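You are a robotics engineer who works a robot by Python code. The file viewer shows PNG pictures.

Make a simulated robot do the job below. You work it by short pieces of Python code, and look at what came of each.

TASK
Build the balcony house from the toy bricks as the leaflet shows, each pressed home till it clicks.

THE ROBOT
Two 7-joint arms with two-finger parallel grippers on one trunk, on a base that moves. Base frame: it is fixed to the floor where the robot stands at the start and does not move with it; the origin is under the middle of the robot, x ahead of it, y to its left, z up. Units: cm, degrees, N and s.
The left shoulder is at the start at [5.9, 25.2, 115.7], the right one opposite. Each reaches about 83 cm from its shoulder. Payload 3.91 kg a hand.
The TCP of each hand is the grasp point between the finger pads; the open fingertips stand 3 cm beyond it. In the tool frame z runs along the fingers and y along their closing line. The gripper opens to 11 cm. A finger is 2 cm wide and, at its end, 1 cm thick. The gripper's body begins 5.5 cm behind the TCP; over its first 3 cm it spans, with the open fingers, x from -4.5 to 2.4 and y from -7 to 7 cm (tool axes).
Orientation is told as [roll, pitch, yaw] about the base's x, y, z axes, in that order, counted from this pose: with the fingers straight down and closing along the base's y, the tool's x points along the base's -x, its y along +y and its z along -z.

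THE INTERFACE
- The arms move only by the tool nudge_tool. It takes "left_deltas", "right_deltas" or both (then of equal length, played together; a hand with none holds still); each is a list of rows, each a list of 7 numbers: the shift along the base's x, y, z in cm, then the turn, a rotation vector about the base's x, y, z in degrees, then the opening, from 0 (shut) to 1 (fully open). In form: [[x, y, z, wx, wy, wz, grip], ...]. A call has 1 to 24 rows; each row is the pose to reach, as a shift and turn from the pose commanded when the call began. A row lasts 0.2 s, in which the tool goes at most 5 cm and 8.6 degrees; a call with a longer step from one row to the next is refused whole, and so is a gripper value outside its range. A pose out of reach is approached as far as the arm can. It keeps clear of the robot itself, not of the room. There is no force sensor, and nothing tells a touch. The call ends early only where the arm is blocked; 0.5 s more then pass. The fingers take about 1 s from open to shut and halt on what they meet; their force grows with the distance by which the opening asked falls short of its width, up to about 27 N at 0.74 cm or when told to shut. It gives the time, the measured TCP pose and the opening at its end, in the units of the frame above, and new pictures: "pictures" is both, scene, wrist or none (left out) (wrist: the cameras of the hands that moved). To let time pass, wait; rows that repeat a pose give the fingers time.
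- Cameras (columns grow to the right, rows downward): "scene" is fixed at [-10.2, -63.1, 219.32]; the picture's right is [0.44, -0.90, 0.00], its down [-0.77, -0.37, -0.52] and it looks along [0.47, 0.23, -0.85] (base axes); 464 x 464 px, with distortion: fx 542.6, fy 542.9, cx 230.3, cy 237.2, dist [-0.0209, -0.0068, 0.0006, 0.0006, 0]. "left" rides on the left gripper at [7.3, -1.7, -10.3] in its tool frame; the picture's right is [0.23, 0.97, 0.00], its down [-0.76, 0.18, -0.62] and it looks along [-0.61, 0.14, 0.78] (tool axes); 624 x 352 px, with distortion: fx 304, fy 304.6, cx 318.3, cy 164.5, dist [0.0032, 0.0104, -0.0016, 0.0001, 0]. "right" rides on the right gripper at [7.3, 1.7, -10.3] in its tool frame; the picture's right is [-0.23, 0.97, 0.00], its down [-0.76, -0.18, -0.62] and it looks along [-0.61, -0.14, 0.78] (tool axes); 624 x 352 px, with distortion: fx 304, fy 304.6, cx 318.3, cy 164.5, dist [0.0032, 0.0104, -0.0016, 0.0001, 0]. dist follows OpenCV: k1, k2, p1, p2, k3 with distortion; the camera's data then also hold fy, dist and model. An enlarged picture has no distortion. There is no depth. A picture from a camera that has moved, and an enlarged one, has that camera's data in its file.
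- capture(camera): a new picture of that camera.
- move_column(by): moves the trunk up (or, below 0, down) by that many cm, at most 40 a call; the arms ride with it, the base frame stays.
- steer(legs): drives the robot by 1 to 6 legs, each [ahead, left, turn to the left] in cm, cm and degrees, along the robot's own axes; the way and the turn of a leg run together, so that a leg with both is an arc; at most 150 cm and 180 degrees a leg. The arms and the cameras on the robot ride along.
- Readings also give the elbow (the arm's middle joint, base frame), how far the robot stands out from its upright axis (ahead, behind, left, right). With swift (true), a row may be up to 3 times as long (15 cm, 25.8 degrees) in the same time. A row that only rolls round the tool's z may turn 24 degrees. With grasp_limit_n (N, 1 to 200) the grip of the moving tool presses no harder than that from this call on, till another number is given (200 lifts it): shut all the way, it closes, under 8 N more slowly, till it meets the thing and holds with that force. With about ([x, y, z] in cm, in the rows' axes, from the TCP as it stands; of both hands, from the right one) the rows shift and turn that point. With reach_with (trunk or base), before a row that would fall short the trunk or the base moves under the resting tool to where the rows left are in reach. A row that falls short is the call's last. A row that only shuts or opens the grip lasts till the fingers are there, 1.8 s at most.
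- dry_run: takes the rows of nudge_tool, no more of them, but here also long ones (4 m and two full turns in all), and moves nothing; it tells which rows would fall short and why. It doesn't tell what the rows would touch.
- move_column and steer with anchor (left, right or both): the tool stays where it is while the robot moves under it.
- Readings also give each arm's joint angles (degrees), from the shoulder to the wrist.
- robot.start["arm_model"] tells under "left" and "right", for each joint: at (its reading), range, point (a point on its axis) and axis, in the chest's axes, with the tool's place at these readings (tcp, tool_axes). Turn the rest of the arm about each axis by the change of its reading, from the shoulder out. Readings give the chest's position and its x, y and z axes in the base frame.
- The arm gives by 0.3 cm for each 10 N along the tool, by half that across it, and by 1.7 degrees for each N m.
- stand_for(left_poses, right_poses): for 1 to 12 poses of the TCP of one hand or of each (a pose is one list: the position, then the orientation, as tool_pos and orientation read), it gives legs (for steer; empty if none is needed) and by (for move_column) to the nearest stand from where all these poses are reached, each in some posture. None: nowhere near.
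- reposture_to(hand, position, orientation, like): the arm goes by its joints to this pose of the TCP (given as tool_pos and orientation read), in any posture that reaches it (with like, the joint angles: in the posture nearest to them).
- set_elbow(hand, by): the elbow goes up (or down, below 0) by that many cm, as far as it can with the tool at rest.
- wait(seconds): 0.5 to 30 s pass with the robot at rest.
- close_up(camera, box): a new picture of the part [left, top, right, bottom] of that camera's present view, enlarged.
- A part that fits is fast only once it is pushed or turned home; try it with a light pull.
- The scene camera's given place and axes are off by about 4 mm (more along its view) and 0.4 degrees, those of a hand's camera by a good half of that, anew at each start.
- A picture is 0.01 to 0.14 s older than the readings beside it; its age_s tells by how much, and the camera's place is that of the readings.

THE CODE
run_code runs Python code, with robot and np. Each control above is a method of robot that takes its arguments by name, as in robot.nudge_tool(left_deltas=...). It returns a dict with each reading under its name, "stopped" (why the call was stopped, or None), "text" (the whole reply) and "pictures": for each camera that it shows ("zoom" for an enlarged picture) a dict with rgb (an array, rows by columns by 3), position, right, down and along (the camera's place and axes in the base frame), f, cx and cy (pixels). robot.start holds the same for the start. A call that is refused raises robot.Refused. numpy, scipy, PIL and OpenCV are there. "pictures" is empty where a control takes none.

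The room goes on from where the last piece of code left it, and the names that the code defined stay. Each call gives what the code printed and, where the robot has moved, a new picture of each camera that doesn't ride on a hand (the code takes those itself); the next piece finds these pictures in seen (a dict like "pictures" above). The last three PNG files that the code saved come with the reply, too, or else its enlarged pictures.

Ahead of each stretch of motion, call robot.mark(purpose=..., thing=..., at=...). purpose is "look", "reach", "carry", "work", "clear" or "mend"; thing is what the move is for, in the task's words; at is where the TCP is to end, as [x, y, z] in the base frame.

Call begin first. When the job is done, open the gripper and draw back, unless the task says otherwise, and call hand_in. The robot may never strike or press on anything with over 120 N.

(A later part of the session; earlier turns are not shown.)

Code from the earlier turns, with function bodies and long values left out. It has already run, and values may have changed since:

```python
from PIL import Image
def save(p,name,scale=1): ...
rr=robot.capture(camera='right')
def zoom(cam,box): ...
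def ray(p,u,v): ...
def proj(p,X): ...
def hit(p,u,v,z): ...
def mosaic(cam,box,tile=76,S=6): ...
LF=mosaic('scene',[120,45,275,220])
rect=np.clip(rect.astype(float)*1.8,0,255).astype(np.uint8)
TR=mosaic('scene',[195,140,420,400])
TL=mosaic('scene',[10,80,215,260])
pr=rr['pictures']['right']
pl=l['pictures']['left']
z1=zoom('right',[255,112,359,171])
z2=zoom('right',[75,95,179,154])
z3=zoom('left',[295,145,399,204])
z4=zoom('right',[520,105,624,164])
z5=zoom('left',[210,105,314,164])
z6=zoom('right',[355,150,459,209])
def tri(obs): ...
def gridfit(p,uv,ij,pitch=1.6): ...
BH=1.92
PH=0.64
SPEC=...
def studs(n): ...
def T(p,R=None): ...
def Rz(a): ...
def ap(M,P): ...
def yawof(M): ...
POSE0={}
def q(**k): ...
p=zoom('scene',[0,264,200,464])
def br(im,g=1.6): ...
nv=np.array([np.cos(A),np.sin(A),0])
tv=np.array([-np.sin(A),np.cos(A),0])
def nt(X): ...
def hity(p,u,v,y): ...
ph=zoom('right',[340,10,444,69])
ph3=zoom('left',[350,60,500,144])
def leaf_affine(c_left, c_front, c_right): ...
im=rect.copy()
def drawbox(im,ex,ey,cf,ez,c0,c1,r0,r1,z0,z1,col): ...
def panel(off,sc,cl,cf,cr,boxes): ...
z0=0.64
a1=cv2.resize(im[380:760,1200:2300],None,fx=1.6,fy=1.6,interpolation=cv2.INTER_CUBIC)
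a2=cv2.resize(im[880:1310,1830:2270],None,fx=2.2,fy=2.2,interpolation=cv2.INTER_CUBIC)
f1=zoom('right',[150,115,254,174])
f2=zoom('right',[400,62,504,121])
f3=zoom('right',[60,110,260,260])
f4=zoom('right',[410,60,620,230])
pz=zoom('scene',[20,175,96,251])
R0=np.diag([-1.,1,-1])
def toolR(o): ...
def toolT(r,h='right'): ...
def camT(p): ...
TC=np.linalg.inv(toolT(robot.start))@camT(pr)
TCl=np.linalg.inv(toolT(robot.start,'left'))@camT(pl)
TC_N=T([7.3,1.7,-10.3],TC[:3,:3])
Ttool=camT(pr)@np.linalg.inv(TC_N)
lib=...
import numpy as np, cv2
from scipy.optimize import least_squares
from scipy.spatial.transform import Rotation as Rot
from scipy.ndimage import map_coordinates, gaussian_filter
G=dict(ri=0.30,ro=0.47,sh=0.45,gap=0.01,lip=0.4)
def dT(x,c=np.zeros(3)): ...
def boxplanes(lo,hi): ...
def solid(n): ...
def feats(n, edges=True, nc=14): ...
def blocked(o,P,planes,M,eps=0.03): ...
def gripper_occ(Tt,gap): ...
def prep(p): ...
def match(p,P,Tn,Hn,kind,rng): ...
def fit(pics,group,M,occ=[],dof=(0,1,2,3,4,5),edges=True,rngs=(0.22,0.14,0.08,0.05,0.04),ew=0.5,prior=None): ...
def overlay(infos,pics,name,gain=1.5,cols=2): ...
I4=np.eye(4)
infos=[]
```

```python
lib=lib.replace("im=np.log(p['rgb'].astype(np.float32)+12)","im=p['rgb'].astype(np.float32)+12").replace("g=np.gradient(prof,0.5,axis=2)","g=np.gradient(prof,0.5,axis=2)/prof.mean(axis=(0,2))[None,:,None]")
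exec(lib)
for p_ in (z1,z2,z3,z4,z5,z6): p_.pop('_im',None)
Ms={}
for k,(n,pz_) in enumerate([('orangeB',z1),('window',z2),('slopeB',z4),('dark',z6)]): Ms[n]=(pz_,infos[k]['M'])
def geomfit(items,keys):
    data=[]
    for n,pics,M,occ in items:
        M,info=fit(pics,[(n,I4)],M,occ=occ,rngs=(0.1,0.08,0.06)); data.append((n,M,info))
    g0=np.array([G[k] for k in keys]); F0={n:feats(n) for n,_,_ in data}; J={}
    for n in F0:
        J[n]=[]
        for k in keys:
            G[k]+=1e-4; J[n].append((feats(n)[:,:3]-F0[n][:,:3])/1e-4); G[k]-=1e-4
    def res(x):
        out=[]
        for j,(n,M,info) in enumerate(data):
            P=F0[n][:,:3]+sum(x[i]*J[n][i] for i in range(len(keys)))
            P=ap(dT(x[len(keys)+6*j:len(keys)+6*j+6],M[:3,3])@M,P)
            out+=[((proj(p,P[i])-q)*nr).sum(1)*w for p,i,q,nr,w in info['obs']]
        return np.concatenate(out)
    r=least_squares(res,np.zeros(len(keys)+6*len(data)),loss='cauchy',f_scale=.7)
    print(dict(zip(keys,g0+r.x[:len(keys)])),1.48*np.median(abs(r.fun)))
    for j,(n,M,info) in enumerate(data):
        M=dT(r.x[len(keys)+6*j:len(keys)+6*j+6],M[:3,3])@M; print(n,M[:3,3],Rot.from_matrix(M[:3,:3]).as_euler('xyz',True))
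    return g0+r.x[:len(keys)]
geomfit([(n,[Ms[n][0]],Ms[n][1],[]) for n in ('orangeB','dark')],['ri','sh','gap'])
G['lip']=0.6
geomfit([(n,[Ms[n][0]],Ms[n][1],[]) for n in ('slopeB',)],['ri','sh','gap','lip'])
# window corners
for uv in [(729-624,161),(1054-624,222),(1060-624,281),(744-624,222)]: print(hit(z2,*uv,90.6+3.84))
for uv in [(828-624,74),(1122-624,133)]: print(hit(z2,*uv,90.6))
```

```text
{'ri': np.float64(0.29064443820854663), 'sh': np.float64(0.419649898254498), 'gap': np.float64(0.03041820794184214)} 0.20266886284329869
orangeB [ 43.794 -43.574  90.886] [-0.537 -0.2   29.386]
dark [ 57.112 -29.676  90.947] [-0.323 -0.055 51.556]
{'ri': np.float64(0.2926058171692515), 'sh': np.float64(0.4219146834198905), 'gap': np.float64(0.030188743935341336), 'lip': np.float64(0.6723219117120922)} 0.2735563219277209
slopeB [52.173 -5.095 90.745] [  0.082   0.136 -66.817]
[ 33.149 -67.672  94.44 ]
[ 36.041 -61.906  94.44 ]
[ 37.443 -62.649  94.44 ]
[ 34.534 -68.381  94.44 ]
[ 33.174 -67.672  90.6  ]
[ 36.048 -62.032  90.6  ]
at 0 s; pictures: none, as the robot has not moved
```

```python
G.update(ri=0.29,sh=0.42,gap=0.03,lip=0.67); SH=0.42; ZT=90.9
def scene_tile(X,half=38):
    uv=proj(robot.start['pictures']['scene'],X)[0]; u=np.clip(uv[0],half,464-half); v=np.clip(uv[1],half,464-half)
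    return zoom('scene',[u-half,v-half,u+half,v+half])
SC={}; infos=[];pics=[]
for n in POSE0:
    p_=scene_tile(POSE0[n][:3,3]); M,info=fit([p_],[(n,I4)],POSE0[n],dof=(0,1,5),rngs=(.15,.12,.1))
    SC[n]=(p_,M,info)
# scene camera correction from all parts lying flat on one plane
def scres(x,names):
    out=[]
    for j,n in enumerate(names):
        p_,M,info=SC[n]; Mj=dT(np.r_[x[3+3*j:5+3*j],0,0,0,x[5+3*j]],M[:3,3])@M
        P=ap(dT(np.r_[0,0,x[0],x[1],x[2],0],np.array([60,-35,91.]))@Mj,info['F'][:,:3])
        out+=[((proj(p,P[i])-q)*nr).sum(1)*w for p,i,q,nr,w in info['obs']]
    return np.concatenate(out)
names=list(SC); r=least_squares(scres,np.zeros(3+3*len(names)),args=(names,),loss='cauchy',f_scale=.5)
print(r.x[:3],1.48*np.median(abs(r.fun)))
Dpl=dT(np.r_[0,0,r.x[0],r.x[1],r.x[2],0],np.array([60,-35,91.]))
PS={}
for j,n in enumerate(names):
    M=SC[n][1]; PS[n]=dT(np.r_[r.x[3+3*j:5+3*j],0,0,0,r.x[5+3*j]],M[:3,3])@M
for n,pz_,M in [('orangeB',z1,Ms['orangeB'][1]),('dark',z6,Ms['dark'][1]),('slopeB',z4,Ms['slopeB'][1]),('window',z2,Ms['window'][1])]:
    top=ap(M,[0,0,SPEC[n][2]])[0]; tp=hit(pz_,*proj(pz_,top)[0],ZT+SPEC[n][2]); M=T([tp[0],tp[1],ZT],Rz(yawof(PS[n])))
    M,info=fit([pz_],[(n,I4)],M,dof=(0,1,5),rngs=(.15,.1,.08)); print(n,M[:3,3]-PS[n][:3,3],yawof(M)-yawof(PS[n]),info['rms'])
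for n in PS: print(n,PS[n][:2,3],round(yawof(PS[n]),1),nt(PS[n][:3,3])[:2],SC[n][2]['rms'])
```

```text
[-0.3    0.254 -0.142] 0.1973882827082322
orangeB [ 0.317 -1.236 -0.1  ] -0.315330263532676 0.32
dark [ 0.425 -1.291 -0.1  ] -0.2275646787323069 0.29
slopeB [ 0.478 -1.302 -0.1  ] -0.02413614019174304 0.39
window [ 0.206 -1.223 -0.1  ] -0.3800375104278828 0.35
base [ 64.164 -66.876] -109.2 [ 78.436 -49.366] 0.3
brownA [ 93.55  -33.823] -22.4 [ 98.954 -10.187] 0.24
red [ 86.454 -40.029] 29.3 [ 93.57  -17.925] 0.29
whiteA [ 78.796 -54.245] 39.8 [ 89.578 -33.571] 0.22
whiteB [ 78.348 -66.563] -48.8 [ 92.123 -45.632] 0.25
yellowA [ 86.744 -67.505] -19.6 [100.498 -44.515] 0.27
dark [ 56.721 -28.373] 51.9 [ 61.9   -13.809] 0.19
greyA [ 65.635 -41.988] -108.8 [ 73.843 -24.862] 0.22
orangeA [ 54.116 -40.1  ] 17.7 [ 62.21  -25.817] 0.15
orangeB [ 43.452 -42.322] 29.6 [ 52.4   -30.553] 0.19
blue [ 56.979 -57.539] -96.1 [ 69.207 -42.045] 0.36
round [ 44.357 -58.389] 32.0 [ 57.165 -45.923] 0.11
yellowB [ 37.889 -54.58 ] 0.5 [ 49.967 -43.792] 0.27
slopeA [ 42.038 -65.607] 175.9 [ 56.661 -53.488] 0.27
window [ 34.953 -63.673] -116.6 [ 49.319 -53.326] 0.16
yellowC [82.608 20.347] -14.0 [75.232 39.728] 0.29
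brownB [67.512  7.558] -8.6 [63.678 23.666] 0.2
yellowD [ 63.785 -11.148] 36.6 [64.587  4.614] 0.27
lime [55.431 27.135] -13.8 [47.22  39.739] 0.21
greyB [56.993 12.959] -74.0 [52.165 26.362] 0.28
slopeB [51.552 -3.934] -67.0 [50.973  8.655] 0.17
at 0 s; pictures: 091_zoom.png, 092_zoom.png, 093_zoom.png
```

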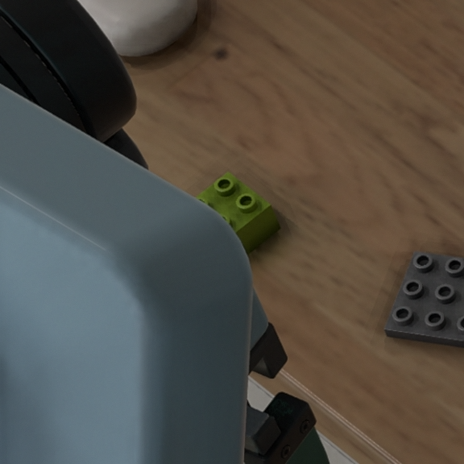

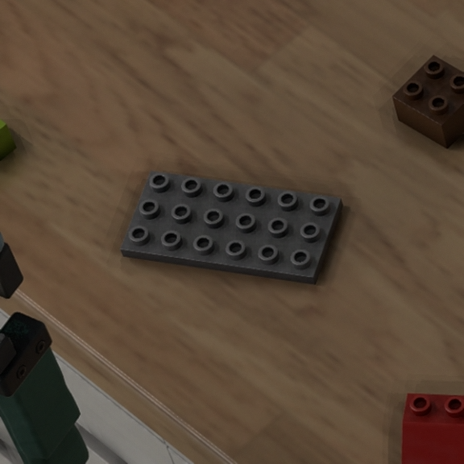

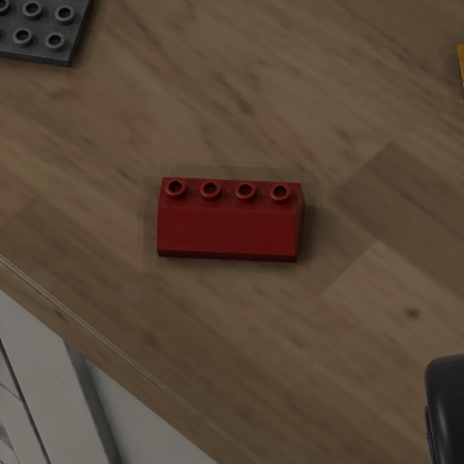

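```python
OFF=np.array([0.4,-1.2,0])
PW={n:T(np.r_[PS[n][:2,3]+OFF[:2],ZT],Rz(yawof(PS[n])-0.2)) for n in PS}
OFF2=OFF+np.array([0.25,0.1,0])
BLc=hit(LF,40,562,91.1)+OFF2; BRc=hit(LF,641,1021,91.1)+OFF2
e=(BLc-BRc)/np.linalg.norm(BLc-BRc)
def topc(B,uv):
    d=ray(LF,*uv);o=np.array(LF['position'])+OFF2; return o+d*((B-o)@e)/(d@e)
TLc=topc(BLc,(192,9));TRc=topc(BRc,(879,462))
for X in (BLc,BRc,TLc,TRc): print(X,nt(X))
print(np.linalg.norm(BLc-BRc),np.linalg.norm(TLc-BLc),np.linalg.norm(TRc-BRc))
print('back edge',nt(hit(TR,590,8,91)+OFF2),nt(hit(TR,1348,472,91)+OFF2))
print('front edge',nt(hit(TR,240,1205,91)+OFF2),nt(hit(TL,280,730,91)+OFF2))
AM=robot.start['arm_model']
def chestT(r): return T(r['chest position'],np.array(r['chest axes']).T)
CH0=chestT(robot.start); print(CH0)
def fk(q,h='right'):
    m=AM[h]; M=np.eye(4); pts=[]
    for i in range(7):
        p_=np.array(m['point'][i]); pts.append(ap(M,p_)[0]); a=np.array(m['axis'][i]); a=a/np.linalg.norm(a)
        R=Rot.from_rotvec(a*np.radians(q[i]-m['at'][i])).as_matrix(); M=M@T(p_-R@p_,R)
    return M@T(m['tcp'],np.array(m['tool_axes']).T),np.array(pts)
M,pts=fk(AM['right']['at']); print(CH0@M, ap(CH0,pts))
r=robot.dry_run(right_deltas=[[20,0,-15,0,0,-22,1]]); print(r)
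```

```text
[79.002 14.502 91.1  ] [73.148 33.183 91.1  ]
[ 66.905 -26.088  91.1  ] [71.229 -9.127 91.1  ]
[ 93.523  10.174 116.904] [ 88.284  32.497 116.904]
[ 81.344 -30.391 116.993] [ 86.28   -9.809 116.993]
42.35374645875043 29.923290274543408 29.957181666543665
back edge [105.565  -7.239  91.   ] [105.305 -51.727  91.   ]
front edge [ 43.918 -34.711  91.   ] [43.418 31.614 91.   ]
[[  0.908   0.      0.42    4.09 ]
 [  0.      1.      0.     -0.04 ]
 [ -0.42    0.      0.908 116.5  ]
 [  0.      0.      0.      1.   ]]
[[ -1.      0.      0.001  27.708]
 [  0.      1.      0.    -37.74 ]
 [ -0.001   0.     -1.    116.867]
 [  0.      0.      0.      1.   ]] [[  5.905 -18.24  115.66 ]
 [  5.905 -25.24  115.66 ]
 [  3.886 -33.93  120.131]
 [  1.813 -54.11  131.988]
 [ 10.952 -50.17  134.547]
 [ 27.695 -37.75  135.869]
 [ 27.705 -37.75  130.366]]
{'stopped': None, 'text': 'every row is in reach', 'every row is in reach': '', 'pictures': {}}
at 0 s; pictures: scene
```

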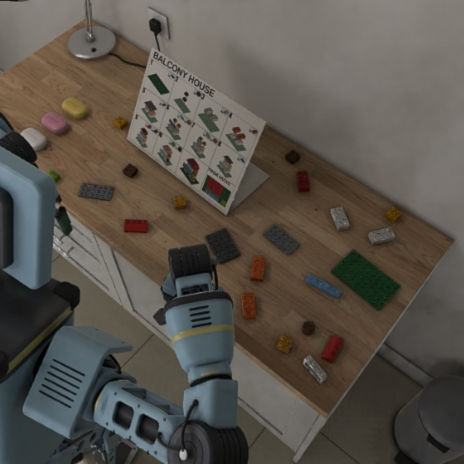

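```python
def gR(yaw,tilt=0): return Rz(yaw)@Rot.from_euler('y',-tilt,degrees=True).as_matrix()@R0
def tipT(tip,yaw,tilt=0):
    R=gR(yaw,tilt); return T(np.array(tip)-3*R[:,2],R)
def cell(c,r,z): return np.array([(c-5)*1.6,(3-r)*1.6,z])   # base-plate frame: x to the right, y to the back
L0=PH;L1=PH+BH;L2=PH+2*BH;L3=L2+PH;L4=L3+BH;L5=L3+2*BH;L6=L5+PH
# name: centre col,row, bottom z, local yaw
TGT={'brownB':(4,1,L0,0),'brownA':(4,1,L1,0),'whiteA':(2,2,L0,90),'whiteB':(6,2,L0,90),'orangeA':(2,2,L1,90),'orangeB':(6,2,L1,90),
'greyA':(5.5,3,L2,90),'greyB':(2.5,3,L2,90),'blue':(4,5.5,L3,0),'yellowD':(2,1,L3,0),'yellowB':(6,1,L3,0),'yellowC':(2,1,L4,0),'yellowA':(6,1,L4,0),
'window':(4,3.5,L3,0),'dark':(4,2,L5,0),'slopeA':(2,2,L6,-90),'red':(4,2,L6,90),'slopeB':(6,2,L6,90),'round':(9,5,L0,0),'lime':(9,5,L1,0)}
# pick yaw, tilt, place yaw
GR={'brownB':(-8.8,0,-19.4),'brownA':(-22.6,10,-19.4),'whiteA':(-50.4,0,-109.4),'whiteB':(-139,0,-109.4),'orangeA':(-72.5,0,-109.4),'orangeB':(-60.6,0,-109.4),
'greyA':(-19,0,-109.4),'greyB':(-74.2,0,-19.4),'blue':(-6.3,0,-19.4),'yellowD':(36.4,0,-19.4),'yellowB':(0.3,0,-19.4),'yellowC':(-14.2,30,-19.4),'yellowA':(-19.8,15,-19.4),
'window':(-26.8,0,-19.4),'dark':(-38.3,0,-19.4),'slopeA':(85.7,0,70.6),'red':(119.1,0,70.6),'slopeB':(22.8,0,70.6),'round':(31.8,18,70.6),'lime':(76,18,70.6)}
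def standT(sn,st,hrel):
    h=hrel-14; sh=sn*nv+st*tv; c=sh-Rz(h)@np.array([5.9,-25.2,0]); return T(c,Rz(h))
def row(M,M0,g=1): return [*(M[:3,3]-M0[:3,3]),*np.degrees(Rot.from_matrix(M[:3,:3]@M0[:3,:3].T).as_rotvec()),g]
def test(n,S):
    py,tl,ly=GR[n]; tp=PW[n][:3,3]+[0,0,.7]; tg=ap(PW['base'],cell(*TGT[n][:3]))[0]+[0,0,.7]; up=np.array([0,0,1.])
    seq=[tipT(tp+8*up,py,tl),tipT(tp,py,tl),tipT(tp+8*up,py,tl),tipT(tg+6*up,ly,tl),tipT(tg-up,ly,tl)]
    Si=np.linalg.inv(S); seq=[Si@M for M in seq]
    pre=T([45,-35,110],gR(0))
    if abs(py-yawof(S))>100: seq=[T((pre[:3,3]+seq[0][:3,3])/2,gR((py-yawof(S))/2))]+seq
    r=robot.dry_run(right_deltas=[row(M,Ttool) for M in [pre]+seq]); return r['text'][:230]
for nm,S,ns in [('M',standT(37,-10,30),[n for n in GR if n not in('brownA','yellowA','whiteB')]),('F',standT(40,-40,30),['brownA','whiteA','whiteB','yellowA','red','greyA','blue','orangeA'])]:
    print(nm,S[:2,3],nt(S[:3,3]))
    for n in ns: print('  ',n,test(n,S))
```

```text
M [20.864  3.943] [19.29   8.874  0.   ]
   brownB right hand would fall short: row 2, 3, 4 (row 2: joint 2 at its end (1 is at the shoulder); short by 1.5 cm and 1.0 degrees; another posture of the arm reaches the last pose; with reach_with the robot looks for a place from which 
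   whiteA every row is in reach
   orangeA every row is in reach
   orangeB right hand would fall short: row 3, 4 (row 3: joint 2, 6 at its end (1 is at the shoulder); short by 4.6 cm and 0.0 degrees; another posture of the arm reaches the last pose; with reach_with the robot looks for a place from which 
   greyA every row is in reach
   greyB right hand would fall short: row 2, 3, 4, 5 (row 2: joint 2 at its end (1 is at the shoulder); short by 8.2 cm and 21.0 degrees; another posture of the arm reaches the last pose; with reach_with the robot looks for a place from wh
   blue every row is in reach
   yellowD every row is in reach
   yellowB every row is in reach
   yellowC right hand would fall short: row 2, 3, 4, 5 (row 2: joint 2 at its end (1 is at the shoulder); short by 17.0 cm and 19.0 degrees; another posture of the arm reaches the last pose; with reach_with the robot looks for a place from w
   window every row is in reach
   dark every row is in reach
   slopeA every row is in reach
   red every row is in reach
   slopeB right hand would fall short: row 2, 3, 4, 5 (row 2: joint 4 at its end (1 is at the shoulder); short by 3.6 cm and 1.0 degrees; another posture of the arm reaches the last pose; with reach_with the robot looks for a place from whi
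   round right hand would fall short: row 5, 6 (row 5: the arm is stretched; short by 1.2 cm and 2.0 degrees; no clear posture reaches the last pose from here; it does with the base -7.1 cm ahead and -7.1 to the left; it does with the tool
   lime right hand would fall short: row 2, 3, 4, 5, 6 (row 2: joint 2 at its end (1 is at the shoulder); short by 18.7 cm and 25.0 degrees; no clear posture reaches the last pose from here; it does with the base -7.1 cm ahead and -7.1 to
F [ 16.517 -25.891] [ 22.29  -21.126   0.   ]
   brownA right hand would fall short: row 2, 3, 4, 5 (row 2: joint 2 at its end (1 is at the shoulder); short by 6.0 cm and 9.0 degrees; another posture of the arm reaches the last pose; with reach_with the robot looks for a place from whi
   whiteA every row is in reach
   whiteB every row is in reach
   yellowA every row is in reach
   red every row is in reach
   greyA every row is in reach
   blue every row is in reach
   orangeA every row is in reach
at 0 s; pictures: scene
```

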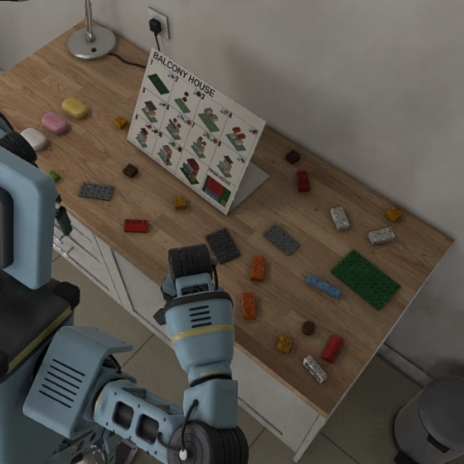

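```python
RNG=np.array(AM['right']['range'])
def swivel(pts):
    s,e,w=pts[1],pts[3],pts[5]; a=(w-s)/np.linalg.norm(w-s); up=np.array([0,0,1.]); up=up-a*(up@a); up/=np.linalg.norm(up); rt=np.cross(a,up)
    return np.degrees(np.arctan2((e-s)@up,(e-s)@rt))   # 0 = out to the right, + = up
def ik(M,CH,q0,sw=None,bounded=True):
    def f(q):
        Mq,pts=fk(q); Mq=CH@Mq; r=[*(Mq[:3,3]-M[:3,3]),*(20*Rot.from_matrix(Mq[:3,:3]@M[:3,:3].T).as_rotvec())]
        if sw is not None: r.append(0.02*((swivel(ap(CH,pts))-sw+180)%360-180))
        return np.r_[r,1e-4*(q-q0)]
    r=least_squares(f,np.clip(q0,RNG[:,0]+1,RNG[:,1]-1),bounds=(RNG[:,0],RNG[:,1]),max_nfev=60)
    return r.x,float(np.linalg.norm(r.fun[:6])),ap(CH,fk(r.x)[1])
print('start swivel',swivel(ap(CH0,fk(AM['right']['at'])[1])))
S=standT(32,-12,5); CH=S@CH0
M=tipT(PW['greyA'][:3,3]+[0,0,3],-20)
import itertools
seen_=set()
for q0 in itertools.product([100],[40],[-70,70],[80],[-90,90],[-90,90],[0]):
    q,e,pts=ik(M,CH,np.array(q0,float),sw=15)
    if e<.05: print(q.round(0),round(e,3),round(swivel(pts)))
```

```text
start swivel 12.371107193226198
[ 147.   68. -130.  103.  -81.   78. -139.] 0.0 15
[ 147.   68. -130.  103.   99.  -78.   41.] 0.0 15
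[-33. 112.  50. 103.  99. -78.  41.] 0.0 15
[ 147.   68. -130.  103.  -81.   78. -139.] 0.0 15
[ 147.   68. -130.  103.   99.  -78.   41.] 0.0 15
at 0 s; pictures: none, as the robot has not moved
```

```python
mR=AM['right']; AX=np.array(mR['axis']); AX/=np.linalg.norm(AX,axis=1)[:,None]; PT=np.array(mR['point']); AT=np.array(mR['at'])
def ra(a,d): return Rot.from_rotvec(a*np.radians(d)).as_matrix()
def dav(R,a1,a2,a3):
    # R = ra(a1,x)ra(a2,y)ra(a3,z); two solutions
    c=a1@R@a3; A_=a1@a3-(a1@a2)*(a2@a3); B_=a1@np.cross(a2,a3); C_=c-(a1@a2)*(a2@a3)
    ph=np.arctan2(B_,A_); d=np.arccos(np.clip(C_/np.hypot(A_,B_),-1,1)); out=[]
    def ang(a,u,v):
        u=u-a*(a@u);v=v-a*(a@v); return np.degrees(np.arctan2(a@np.cross(u,v),u@v))
    for y in (ph+d,ph-d):
        y=np.degrees(y); R2=ra(a2,y); x=ang(a1,R2@a3,R@a3); Rr=R2.T@ra(a1,x).T@R; z=ang(a3,a2,Rr@a2); out.append(np.array([x,y,z]))
    return out
wr=lambda a:(a+180)%360-180
_j4=np.linspace(0,150,151); _w4=np.array([PT[3]+ra(AX[3],j-AT[3])@(PT[5]-PT[3]) for j in _j4]); _d4=np.linalg.norm(_w4-PT[1],axis=1)
TA=np.array(mR['tool_axes']).T; WL=TA.T@(PT[5]-np.array(mR['tcp']))
def frame(a,b):
    a=a/np.linalg.norm(a); b=b-a*(a@b); b/=np.linalg.norm(b); return np.c_[a,b,np.cross(a,b)]
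def aik(M,CH,sw):
    W=ap(M,WL)[0]; s=ap(CH,PT[1])[0]; d=np.linalg.norm(W-s); k=_d4.argmax()
    if d>_d4[k] or d<_d4[-1]: return []
    j4=np.interp(-d,-_d4[k:],_j4[k:]); w=PT[3]+ra(AX[3],j4-AT[3])@(PT[5]-PT[3])
    a=(W-s)/d; up=np.array([0,0,1.]); up=up-a*(up@a); up/=np.linalg.norm(up); rt=np.cross(a,up); e=rt*np.cos(np.radians(sw))+up*np.sin(np.radians(sw))
    Rs=CH[:3,:3].T@frame(a,e)@frame(w-PT[1],PT[3]-PT[1]).T
    Rw=ra(AX[3],j4-AT[3]).T@Rs.T@CH[:3,:3].T@M[:3,:3]@TA.T
    el=ap(CH,PT[1]+Rs@(PT[3]-PT[1]))[0]
    return [(np.r_[wr(x+AT[:3]),j4,wr(y+AT[4:])],el) for x in dav(Rs,*AX[:3]) for y in dav(Rw,*AX[4:])]
print(_d4.max(),[q.round(0) for q,_ in aik(M,CH,15)])
def feas(M,CH,m=4):
    o={}
    for sw in range(-60,181,10):
        for q,el in aik(M,CH,sw):
            if (q>RNG[:,0]+m).all() and (q<RNG[:,1]-m).all(): o.setdefault(('A' if q[1]<90 else 'B')+('+' if q[5]>0 else '-'),[]).append(sw)
    def rs(l):
        s=[];a=l[0]
        for x,y in zip(l,l[1:]+[999]):
            if y-x>10: s.append(f'{a}..{x}');a=y
        return ','.join(s)
    return ' '.join(f'{k}:{rs(v)}' for k,v in sorted(o.items()))
def survey(S,ns):
    print('stand',S[:2,3],yawof(S),nt(S[:3,3]))
    for n in ns:
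        py,tl,ly=GR[n]; tp=PW[n][:3,3]+[0,0,.7]; tg=ap(PW['base'],cell(*TGT[n][:3]))[0]+[0,0,.7]
        print(f'{n:8s} pick {feas(tipT(tp,py,tl),S@CH0):58s} place {feas(tipT(tg,ly,tl),S@CH0)}')
survey(standT(37,-10,30),GR); survey(standT(32,-15,0),GR)
```

```text
64.28246478407125 [array([ -33.,  112.,   50.,  103.,  -81.,   78., -139.]), array([-33., 112.,  50., 103.,  99., -78.,  41.]), array([ 147.,   68., -130.,  103.,  -81.,   78., -139.]), array([ 147.,   68., -130.,  103.,   99.,  -78.,   41.])]
stand [20.864  3.943] 15.999999999999996 [19.29   8.874  0.   ]
brownB   pick A+:-20..50 A-:-20..50                                      place A+:-50..-40,100..180 A-:-50..0,110..180 B+:40..170 B-:-10..70,110..170
brownA   pick A+:-60..30,130..180 A-:-60..30,120..180 B+:10..60 B-:10..60 place A+:-60..-50,110..180 A-:-60..-10,110..180 B+:50..170 B-:-20..60,100..170
whiteA   pick A+:-40..10,140..180 A-:-40..10,110..180 B+:10..80 B-:10..70,110..110 place A+:-40..0,110..180 A-:-40..0,110..180 B+:-10..170 B-:-10..70,110..170
whiteB   pick                                                            place A+:-60..0,100..180 A-:-60..0,110..180 B+:-10..170 B-:-10..70,110..170
orangeA  pick A+:-20..-10,120..180 A-:-20..-10,120..180 B+:-20..60 B-:-20..60 place A+:-30..-10,110..180 A-:-30..-10,110..180 B+:-20..170 B-:-20..70,110..170
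orangeB  pick                                                            place A+:-50..-10,110..180 A-:-50..-10,110..180 B+:-20..170 B-:-20..70,110..170
greyA    pick A+:-20..0,110..180 A-:-20..0,110..180 B+:-20..70 B-:-20..70 place A+:-30..-10,110..180 A-:-30..-10,110..180 B+:-20..170 B-:-20..70,110..170
greyB    pick A+:-20..70 A-:70..70                                       place A+:110..180 A-:-30..-10,110..180 B+:60..170 B-:-20..70,110..170
blue     pick A+:120..180 A-:-20..0,120..180 B+:50..110 B-:-20..70,110..110 place A+:120..180 A-:-20..-10,120..180 B+:50..180 B-:-20..70,110..180
yellowD  pick A+:-20..20 A-:-20..20 B+:10..50 B-:10..50                  place A+:110..180 A-:-30..-10,110..180 B+:60..180 B-:-20..70,110..180
yellowB  pick A+:-20..-10,140..180 A-:-20..-10,140..180 B+:100..170 B-:100..170 place A+:-50..-10,100..180 A-:-50..-10,110..180 B+:-10..180 B-:-10..70,110..180
yellowC  pick A+:-40..60 A-:-60..60                                      place A+:120..180 A-:-60..-10,120..180 B+:60..110 B-:-30..60,80..110
yellowA  pick                                                            place A+:-60..-40,120..180 A-:-60..-10,120..180 B+:30..180 B-:-30..60,100..180
window   pick A+:140..180 A-:-20..-10,140..180 B+:60..170 B-:60..70,110..170 place A+:120..180 A-:-30..-10,120..180 B+:50..180 B-:-30..70,110..180
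dark     pick                                                            place A+:120..180 A-:-30..-20,120..180 B+:40..180 B-:-20..70,110..180
slopeA   pick A+:-30..-10,140..180 A-:-30..-10,140..180 B+:-30..170 B-:-30..70,120..170 place A+:-20..-20,120..180 A-:-20..-20,120..180 B+:-20..150,180..180 B-:-20..70,110..150,180..180
red      pick A+:-40..30,120..180 A-:-40..30,120..130 B+:10..80 B-:10..70 place A+:-30..-20,120..180 A-:-30..-20,120..180 B+:-20..180 B-:-20..70,110..180
slopeB   pick                                                            place A+:-30..-20,120..180 A-:-30..-20,120..180 B+:-30..180 B-:-30..70,110..180
round    pick A+:-30..-10,140..180 A-:-30..-10,140..150 B+:50..170 B-:50..60,90..150 place 
lime     pick A+:-50..70 A-:-50..70                                      place 
stand [27.792  3.583] -13.999999999999998 [26.1 10.2  0. ]
brownB   pick A+:-30..50 A-:-30..50                                      place A+:-60..-50,120..180 A-:-60..30,120..180 B+:60..70 B-:10..70
brownA   pick A+:-60..50 A-:-60..50,130..180                             place A+:120..180 A-:-60..30,120..180 B+:60..70 B-:10..60
whiteA   pick A+:-60..40 A-:-60..40,130..180 B+:20..20 B-:20..20         place A+:-40..30,120..180 A-:-40..30,120..180 B+:10..70 B-:10..70
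whiteB   pick                                                            place A+:-60..30,120..180 A-:-60..30,120..180 B+:10..80 B-:10..70
orangeA  pick A+:-20..10 A-:-20..10 B+:10..50 B-:10..50                  place A+:-40..30,120..180 A-:-40..30,120..180 B+:10..70 B-:10..70
orangeB  pick                                                            place A+:-50..30,120..180 A-:-50..30,120..180 B+:10..80 B-:10..70
greyA    pick A+:-20..30,130..130 A-:-20..30,130..130 B+:10..50 B-:10..50 place A+:-40..30,120..180 A-:-40..30,120..180 B+:0..70 B-:0..70
greyB    pick A+:-20..30                                                 place A+:120..180 A-:-30..20,120..180 B+:70..70 B-:0..70
blue     pick A+:110..180 A-:-30..10,110..180 B+:70..70 B-:10..70        place A+:110..180 A-:-30..20,110..180 B+:70..70 B-:0..70
yellowD  pick A+:-20..60 A-:-20..60                                      place A+:120..180 A-:-40..30,120..180 B-:0..60
yellowB  pick A+:120..180 A-:-20..0,120..180 B+:50..70 B-:-20..70        place A+:-60..-10,10..30,120..180 A-:-60..30,120..180 B+:10..70 B-:0..70
yellowC  pick                                                            place A+:-20..10,110..180 A-:-60..10,110..180 B+:0..30,70..70 B-:0..60
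yellowA  pick                                                            place A+:-60..-60,110..180 A-:-60..20,110..180 B+:50..70 B-:0..60
window   pick A+:120..180 A-:-20..0,120..180 B+:60..90 B-:-20..70        place A+:120..180 A-:-30..20,120..180 B+:60..70 B-:0..70
dark     pick A+:-20..30 A-:-20..30 B+:10..40 B-:10..40                  place A+:120..180 A-:-30..30,120..180 B+:60..70 B-:-10..70
slopeA   pick A+:-20..0,110..180 A-:-20..0,130..180 B+:-10..90 B-:-10..70 place A+:-20..20,120..180 A-:-20..20,120..180 B+:-10..60 B-:-10..60
red      pick A+:-60..50,130..180 A-:-60..50,130..180                    place A+:-30..30,120..180 A-:-30..30,120..180 B+:-10..70 B-:-10..70
slopeB   pick A+:-20..60 A-:-20..60                                      place A+:-30..30,120..180 A-:-30..30,120..180 B+:-10..70 B-:-10..70
round    pick A+:-40..0,110..180 A-:-40..0,110..180 B+:-20..80 B-:-20..60 place 
lime     pick                                                            place
at 0 s; pictures: none, as the robot has not moved
```

```python
def okA(M,CH,m=5,dmax=62.3):
    if np.linalg.norm(ap(M,WL)[0]-ap(CH,PT[1])[0])>dmax: return 0
    c=0
    for sw in (-20,-10,0,10,20):
        c+=any((q>RNG[:,0]+m).all() and (q<RNG[:,1]-m).all() and q[1]<85 and q[5]<0 for q,el in aik(M,CH,sw))
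    return c
ts=range(-45,26,5)
for sn,h in [(37,15),(33,5)]:
    print(sn,h,list(ts))
    for n in GR:
        py,tl,ly=GR[n]; tp=PW[n][:3,3]+[0,0,.7]; tg=ap(PW['base'],cell(*TGT[n][:3]))[0]+[0,0,.7]
        print(f'{n:8s}',''.join(str(okA(tipT(tp,py,tl),standT(sn,t,h)@CH0) or '.') for t in ts),'  ',''.join(str(okA(tipT(tg,ly,tl),standT(sn,t,h)@CH0) or '.') for t in ts))
```

```text
37 15 [-45, -40, -35, -30, -25, -20, -15, -10, -5, 0, 5, 10, 15, 20, 25]
brownB   ....555555555..    55444444.......
brownA   ...55555555....    543222222......
whiteA   555555555......    554442234......
whiteB   555555.........    54422224.......
orangeA  55....332222233    554432224......
orangeB  ........2222222    44422224.......
greyA    55555422333332.    44321111.......
greyB    ...............    544321111......
blue     54233333333....    4322222211.....
yellowD  555555555542333    554443344......
yellowB  .....22222223..    54433334.......
yellowC  .......55555555    43222222221....
yellowA  55555..........    431112111......
window   ....2222222....    443211111......
dark     5555.....332222    43222113.......
slopeA   ..22222223.....    433222123......
red      .5555555555....    43221113.......
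slopeB   .55555.........    32211123.......
round    ....2222333....    2333332........
lime     ......35555....    2322221........
33 5 [-45, -40, -35, -30, -25, -20, -15, -10, -5, 0, 5, 10, 15, 20, 25]
brownB   .....5555555555    5555555........
brownA   ...............    55555555.......
whiteA   5555555........    55555555.......
whiteB   5555...........    5555555........
orangeA  555554223333332    55555555.......
orangeB  .......22222333    5555555........
greyA    55555555444455.    55555555.......
greyB    ...............    55555555.......
blue     55544222235....    555444445......
yellowD  .55555555554322    55555555.......
yellowB  .....2222233...    5555555........
yellowC  ........5555555    5544332234.....
yellowA  ...............    55444445.......
window   ...22222233....    55554455.......
dark     555555542233333    44555555.......
slopeA   .333333333.....    44445555.......
red      ...55555.......    44455555.......
slopeB   ..55555........    4445555........
round    ...33333333....    444445.........
lime     .......4555....    444445.........
at 0 s; pictures: none, as the robot has not moved
```

```python
for d in ([-8,42,-8,0,0,45,1],[-15,48,-10,0,0,70,1],[-5,42,-5,0,0,30,1],[-10,45,-8,0,0,0,1]):
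    print(d,robot.dry_run(left_deltas=[d])['text'][:250])
S1=T([25.4,1.9,0]); 
hov=tipT(PW['brownB'][:3,3]+[0,0,6.5],-8.8)
for sw in (-20,-10,0,10,20):
    for q,el in aik(hov,S1@CH0,sw):
        if q[1]<90 and q[5]<0: print(sw,q.round(0),el.round(1))
pl_=tipT(ap(PW['base'],cell(*TGT['brownB'][:3]))[0]+[0,0,4],-19.4)
print(PW['base'],pl_[:3,3])
for sw in (-20,-10,0,10,20):
    for q,el in aik(pl_,S1@CH0,sw):
        if q[1]<90 and q[5]<0: print(sw,q.round(0),el.round(1))
```

```text
[-8, 42, -8, 0, 0, 45, 1] left hand would fall short: row 1 (row 1: the arm would meet the robot's body; short by 39.0 cm and 40.0 degrees; another posture of the arm reaches the last pose; with reach_with the robot looks for a place from which the rows are in reach)
[-15, 48, -10, 0, 0, 70, 1] left hand would fall short: row 1 (row 1: the arm would meet the robot's body; short by 48.2 cm and 66.0 degrees; another posture of the arm reaches the last pose; with reach_with the robot looks for a place from which the rows are in reach)
[-5, 42, -5, 0, 0, 30, 1] left hand would fall short: row 1 (row 1: the arm would meet the robot's body; short by 37.7 cm and 26.0 degrees; another posture of the arm reaches the last pose; with reach_with the robot looks for a place from which the rows are in reach)
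[-10, 45, -8, 0, 0, 0, 1] left hand would fall short: row 1 (row 1: the arm would meet the robot's body; short by 43.9 cm and 0.0 degrees; another posture of the arm reaches the last pose; with reach_with the robot looks for a place from which the rows are in reach)
-20 [ 104.    4.  -72.   96.   81. -108.   97.] [ 64.3 -22.9 110.3]
-10 [ 111.    6.  -79.   96.   87. -101.   98.] [ 64.7 -23.8 113.9]
0 [118.   7. -87.  96.  93. -93.  98.] [ 64.7 -24.3 117.7]
10 [125.   7. -95.  96. 100. -85.  97.] [ 64.2 -24.2 121.4]
20 [ 132.    6. -103.   96.  107.  -78.   96.] [ 63.4 -23.6 125.1]
[[ -0.332   0.943   0.     64.564]
 [ -0.943  -0.332  -0.    -68.076]
 [ -0.      0.      1.     90.9  ]
 [  0.      0.      0.      1.   ]] [ 68.113 -67.628  98.54 ]
-20 [  77.   76.  -35.   63.   74. -102.    1.] [ 40.4 -55.3 111.8]
-10 [ 96.  80. -61.  63.  83. -97.   2.] [ 39.9 -55.6 114.2]
0 [125.  81. -99.  63.  91. -92.   2.] [ 39.7 -55.7 116.6]
10 [ 150.   78. -132.   63.   99.  -86.    2.] [ 39.8 -55.5 119.1]
20 [ 163.   74. -153.   63.  108.  -81.    0.] [ 40.2 -55.  121.5]
at 0 s; pictures: scene
```

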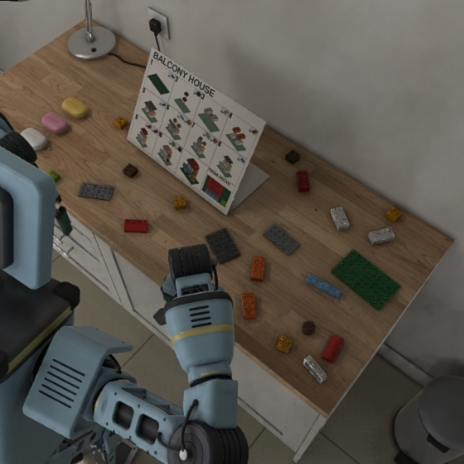

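```python
for d in ([[3,20,-3,0,0,15,1],[0,40,-8,0,0,35,1]],[[4,20,-3,0,0,15,1],[2,40,-8,0,0,35,1],[-5,50,-10,0,0,50,1]],[[4,20,-3,0,0,0,1],[2,45,-8,0,0,0,1]],[[4,20,-3,0,0,20,1],[2,45,-8,0,0,50,1]]):
    print(d,robot.dry_run(left_deltas=d)['text'][:250])
```

```text
[[3, 20, -3, 0, 0, 15, 1], [0, 40, -8, 0, 0, 35, 1]] left hand would fall short: row 2 (row 2: joint 1, 6 at its end (1 is at the shoulder); short by 1.1 cm and 1.0 degrees; another posture of the arm reaches the last pose; with reach_with the robot looks for a place from which the rows are in reach)
[[4, 20, -3, 0, 0, 15, 1], [2, 40, -8, 0, 0, 35, 1], [-5, 50, -10, 0, 0, 50, 1]] left hand would fall short: row 3 (row 3: joint 1, 6 at its end (1 is at the shoulder); short by 11.7 cm and 14.0 degrees; another posture of the arm reaches the last pose; with reach_with the robot looks for a place from which the rows are in reach)
[[4, 20, -3, 0, 0, 0, 1], [2, 45, -8, 0, 0, 0, 1]] left hand would fall short: row 2 (row 2: joint 1, 6 at its end (1 is at the shoulder); short by 4.8 cm and 0.0 degrees; another posture of the arm reaches the last pose; with reach_with the robot looks for a place from which the rows are in reach)
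[[4, 20, -3, 0, 0, 20, 1], [2, 45, -8, 0, 0, 50, 1]] left hand would fall short: row 2 (row 2: joint 1, 6 at its end (1 is at the shoulder); short by 4.8 cm and 6.0 degrees; another posture of the arm reaches the last pose; with reach_with the robot looks for a place from which the rows are in reach)
at 0 s; pictures: scene
```

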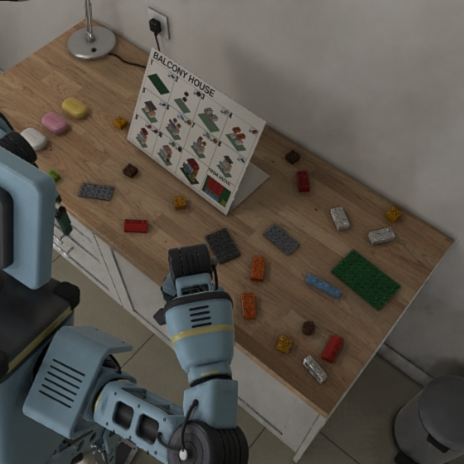

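```python
for pos,yaw in [((30,44,112),30),((28,46,108),40),((32,42,112),20)]:
    print(pos)
    for sw in (-20,-10,0):
        for q,el in aik(T([pos[0],-pos[1],pos[2]],gR(-yaw)),CH0,sw):
            if q[1]<90 and q[5]>0:
                Mq=CH0@fk(q,'left')[0]; print(sw,q.round(0),el.round(1),Mq[:3,3],Rot.from_matrix(Mq[:3,:3]@R0).as_euler('xyz',True))
```

```text
(30, 44, 112)
-20 [ -20.   87.   78.  127.  -71.  117. -111.] [  7.3 -58.6 116.1] [ 30.     43.928 111.99 ] [-0.001  0.014 29.998]
-10 [-106.   82.  158.  127.  -68.  108. -115.] [  4.9 -58.3 120.2] [ 29.992  43.932 111.994] [-0.003  0.013 30.006]
0 [-118.   73.  165.  127.  -65.  100. -119.] [  3.  -57.4 124.4] [ 29.991  43.933 111.996] [-0.004  0.011 30.008]
(28, 46, 108)
-20 [ -30.   79.   83.  130.  -76.  115. -107.] [  3.3 -58.5 113.4] [ 27.997  45.926 107.99 ] [-0.     0.014 40.   ]
-10 [ -72.   77.  119.  130.  -74.  106. -110.] [  1.2 -58.3 117.7] [ 27.992  45.928 107.991] [-0.002  0.014 40.005]
0 [ -97.   71.  139.  130.  -71.   97. -113.] [ -0.3 -57.4 122.2] [ 27.989  45.93  107.993] [-0.003  0.012 40.008]
(32, 42, 112)
-20 [  85.   86.  -27.  126.  -71.  117. -117.] [ 10.5 -58.3 116.1] [ 32.005  41.93  111.998] [ 0.005  0.011 19.999]
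-10 [-147.   85. -161.  126.  -69.  109. -120.] [  8.1 -58.3 120.2] [ 31.994  41.934 111.998] [-0.001  0.012 20.008]
0 [-137.   76. -176.  126.  -66.  100. -124.] [  6.1 -57.5 124.4] [ 31.993  41.934 111.997] [-0.004  0.011 20.008]
at 0 s; pictures: none, as the robot has not moved
```

```python
TLt=toolT(robot.start,'left')
for pos,yaw,tl in [((36,46,116),25,35),((36,50,114),30,45),((34,52,112),35,50),((38,48,118),20,50)]:
    d=[row(T([35,20,122],gR(yaw/2,tl/2)),TLt),row(T(pos,gR(yaw,tl)),TLt)]
    print(pos,robot.dry_run(left_deltas=d)['text'][:250])
```

```text
(36, 46, 116) every row is in reach
(36, 50, 114) every row is in reach
(34, 52, 112) left hand would fall short: row 2 (row 2: joint 4 at its end (1 is at the shoulder); short by 18.1 cm and 16.0 degrees; another posture of the arm reaches the last pose; with reach_with the robot looks for a place from which the rows are in reach)
(38, 48, 118) every row is in reach
at 0 s; pictures: scene
```

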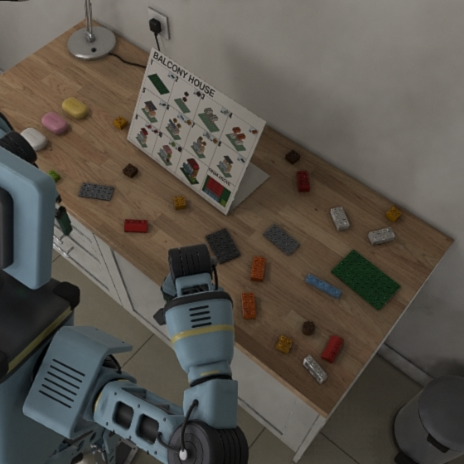

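```python
from scipy.spatial.transform import Slerp
def path(W,gs,rad=4.0,v=4.2,w=7.5,endv=0.25):
    """W: poses, first is the start; gs: grip at each. Rounded corners, eased ends. Returns [(pose,grip)]."""
    P=np.array([M[:3,3] for M in W]); Rs=Rot.from_matrix([M[:3,:3] for M in W]); n=len(W)
    seg=np.linalg.norm(np.diff(P,axis=0),axis=1); rads=np.broadcast_to(rad,(max(n-2,1),))
    u=np.linspace(0,n-1,200*(n-1)+1); pos=np.stack([np.interp(u,np.arange(n),P[:,k]) for k in range(3)],1)
    for i in range(1,n-1):
        r=rads[i-1]
        if r<=0 or seg[i-1]<1e-6 or seg[i]<1e-6: continue
        a=min(.5 if i>1 else .8,r/seg[i-1]); b=min(.5 if i<n-2 else .8,r/seg[i])
        A_=P[i]+a*(P[i-1]-P[i]); B_=P[i]+b*(P[i+1]-P[i]); m=(u>=i-a)&(u<=i+b)
        s=np.where(u[m]<i,(u[m]-(i-a))/a*.5,.5+(u[m]-i)/b*.5)[:,None]
        pos[m]=(1-s)**2*A_+2*s*(1-s)*P[i]+s*s*B_
    rot=Slerp(np.arange(n),Rs)(u); g=np.interp(u,np.arange(n),gs)
    ds=np.maximum.reduce([np.linalg.norm(np.diff(pos,axis=0),axis=1)/v,np.degrees((rot[1:]*rot[:-1].inv()).magnitude())/w,np.full(len(u)-1,1e-6)])
    S_=np.r_[0,np.cumsum(ds)]; tot=S_[-1]
    for N in range(1,200):
        k=np.arange(N); sp=np.minimum.reduce([np.ones(N),0.35+0.33*k,endv+0.3*(N-1-k)])
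        if sp.sum()>=tot: break
    s=np.cumsum(sp)/sp.sum()*tot; ui=np.clip(np.interp(s,S_,u),0,n-1); ui[-1]=n-1
    pp=np.stack([np.interp(ui,u,pos[:,k]) for k in range(3)],1); rr_=Slerp(np.arange(n),Rs)(ui).as_matrix()
    return [(T(a,b),float(c)) for a,b,c in zip(pp,rr_,np.interp(ui,u,g))]
ST={'CMD':None,'g':1.0,'last':robot.start}
def brief(r):
    ST['last']=r
    print('t',r['time'],'stop',r['stopped'],'| tcp',r['right_tool_pos'],r['right_orientation'],'gap',r['right_finger_gap'],'q',np.round(r['right_joint angles']).astype(int).tolist(),'elbow',r['right_elbow'],'chest',r['chest position'])
robot.mark(purpose='clear',thing='left hand, out of the way of the building arm',at=[36,48,115])
pa=path([TLt,T([35.5,20,122],gR(13,20)),T([36,48,115],gR(27,42))],[1,1,1],rad=10)
rows=[row(M,TLt,g) for M,g in pa]; print(len(rows),robot.dry_run(left_deltas=rows)['text'])
r=robot.nudge_tool(left_deltas=rows); print(r['text'])
```

```text
15 every row is in reach
time: 3.5
left_tool_pos: [35.85, 48.17, 114.86]
left_orientation: [0.4, -41.8, 26.7]
left_finger_gap: 11.02
left_joint angles: [135.8, 101.1, -76.4, 137.7, -104.7, 95.8, -122.5]
left_elbow: [2.31, 58.26, 114.75]
right_tool_pos: [27.71, -37.58, 116.84]
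right_orientation: [0.0, 0.0, 0.0]
right_finger_gap: 11.02
right_joint angles: [49.5, 119.6, 4.4, 130.5, 130.6, -93.9, 36.5]
right_elbow: [1.91, -54.03, 132.0]
left joints allow a turn about the tool's z of: [50.0, -290.0]
trunk travel left (down, up): [-41.9, 9.6]
robot x, y, heading: [0.17, -0.07, 0.1]
stands out: [41.2, 28.4, 65.3, 62.1]
chest position: [4.15, 0.0, 116.39]
chest axes: [[0.9059, 0.0, -0.4234], [0.0, 1.0, -0.0001], [0.4234, 0.0001, 0.9059]]
at 4 s; pictures: scene
```

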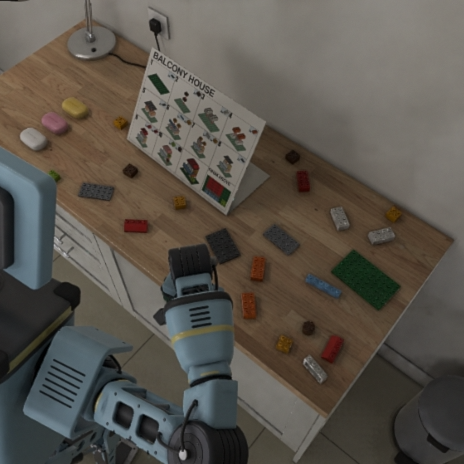

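```python
tgt=PW['brownB'][:3,3]+[0,0,12]
robot.mark(purpose='reach',thing='brown 2x2 brick (step 2)',at=(PW['brownB'][:3,3]+[0,0,3.7]).tolist())
pre=tgt-np.array([25.2,2.0,0])
like=[q for q,el in aik(T(pre,gR(-8.8)),chestT(r),-5) if q[1]<90 and q[5]<0][0]; print(pre,like)
r=robot.reposture_to(hand='right',position=pre.tolist(),orientation=[0,0,-8.8],like=like.tolist()); print(r['text'])
```

```text
[ 42.712   4.358 102.9  ] [116.917   6.375 -81.241  95.302  92.704 -98.743  98.084]
time: 9.5
left_tool_pos: [36.01, 48.14, 114.79]
left_orientation: [0.2, -41.9, 26.7]
left_finger_gap: 11.02
left_joint angles: [136.8, 101.2, -78.5, 138.1, -105.5, 95.3, -122.2]
left_elbow: [2.19, 58.41, 114.94]
right_tool_pos: [42.79, 4.32, 102.96]
right_orientation: [0.0, 0.3, -8.8]
right_finger_gap: 11.02
right_joint angles: [114.8, 6.1, -79.7, 94.9, 91.3, -100.2, 97.7]
right_elbow: [39.31, -25.72, 116.57]
trunk travel left (down, up): [-41.9, 9.6]
robot x, y, heading: [0.17, -0.07, 0.1]
stands out: [48.1, 28.2, 65.3, 32.1]
chest position: [4.09, 0.03, 116.73]
chest axes: [[0.9084, 0.0, -0.4181], [0.0, 1.0, 0.0], [0.4181, 0.0, 0.9084]]
at 9 s; pictures: scene
```

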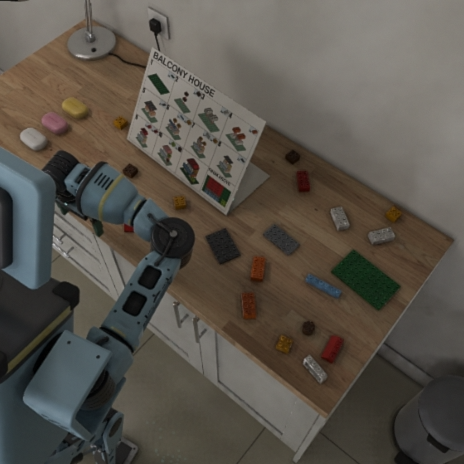

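```python
pz=zoom('scene',[55,374,145,464]); pz2=zoom('scene',[135,180,215,260]);pz3=zoom('scene',[40,140,130,230])
Image.fromarray(br(pz['rgb'],1.9)).resize((928,928),Image.LANCZOS).save('a.png')
Image.fromarray(br(pz3['rgb'],1.6)).resize((928,928),Image.LANCZOS).save('b.png')
c=robot.capture(camera='right')['pictures']['right']; save(c,'c.png')
print((camT(c)@np.linalg.inv(TC_N))[:3,3], (chestT(r)@fk(r['right_joint angles'])[0])[:3,3])
```

```text
[ 42.571   4.357 103.032] [ 42.789   4.42  103.01 ]
at 9 s; pictures: a.png, b.png, c.png
```

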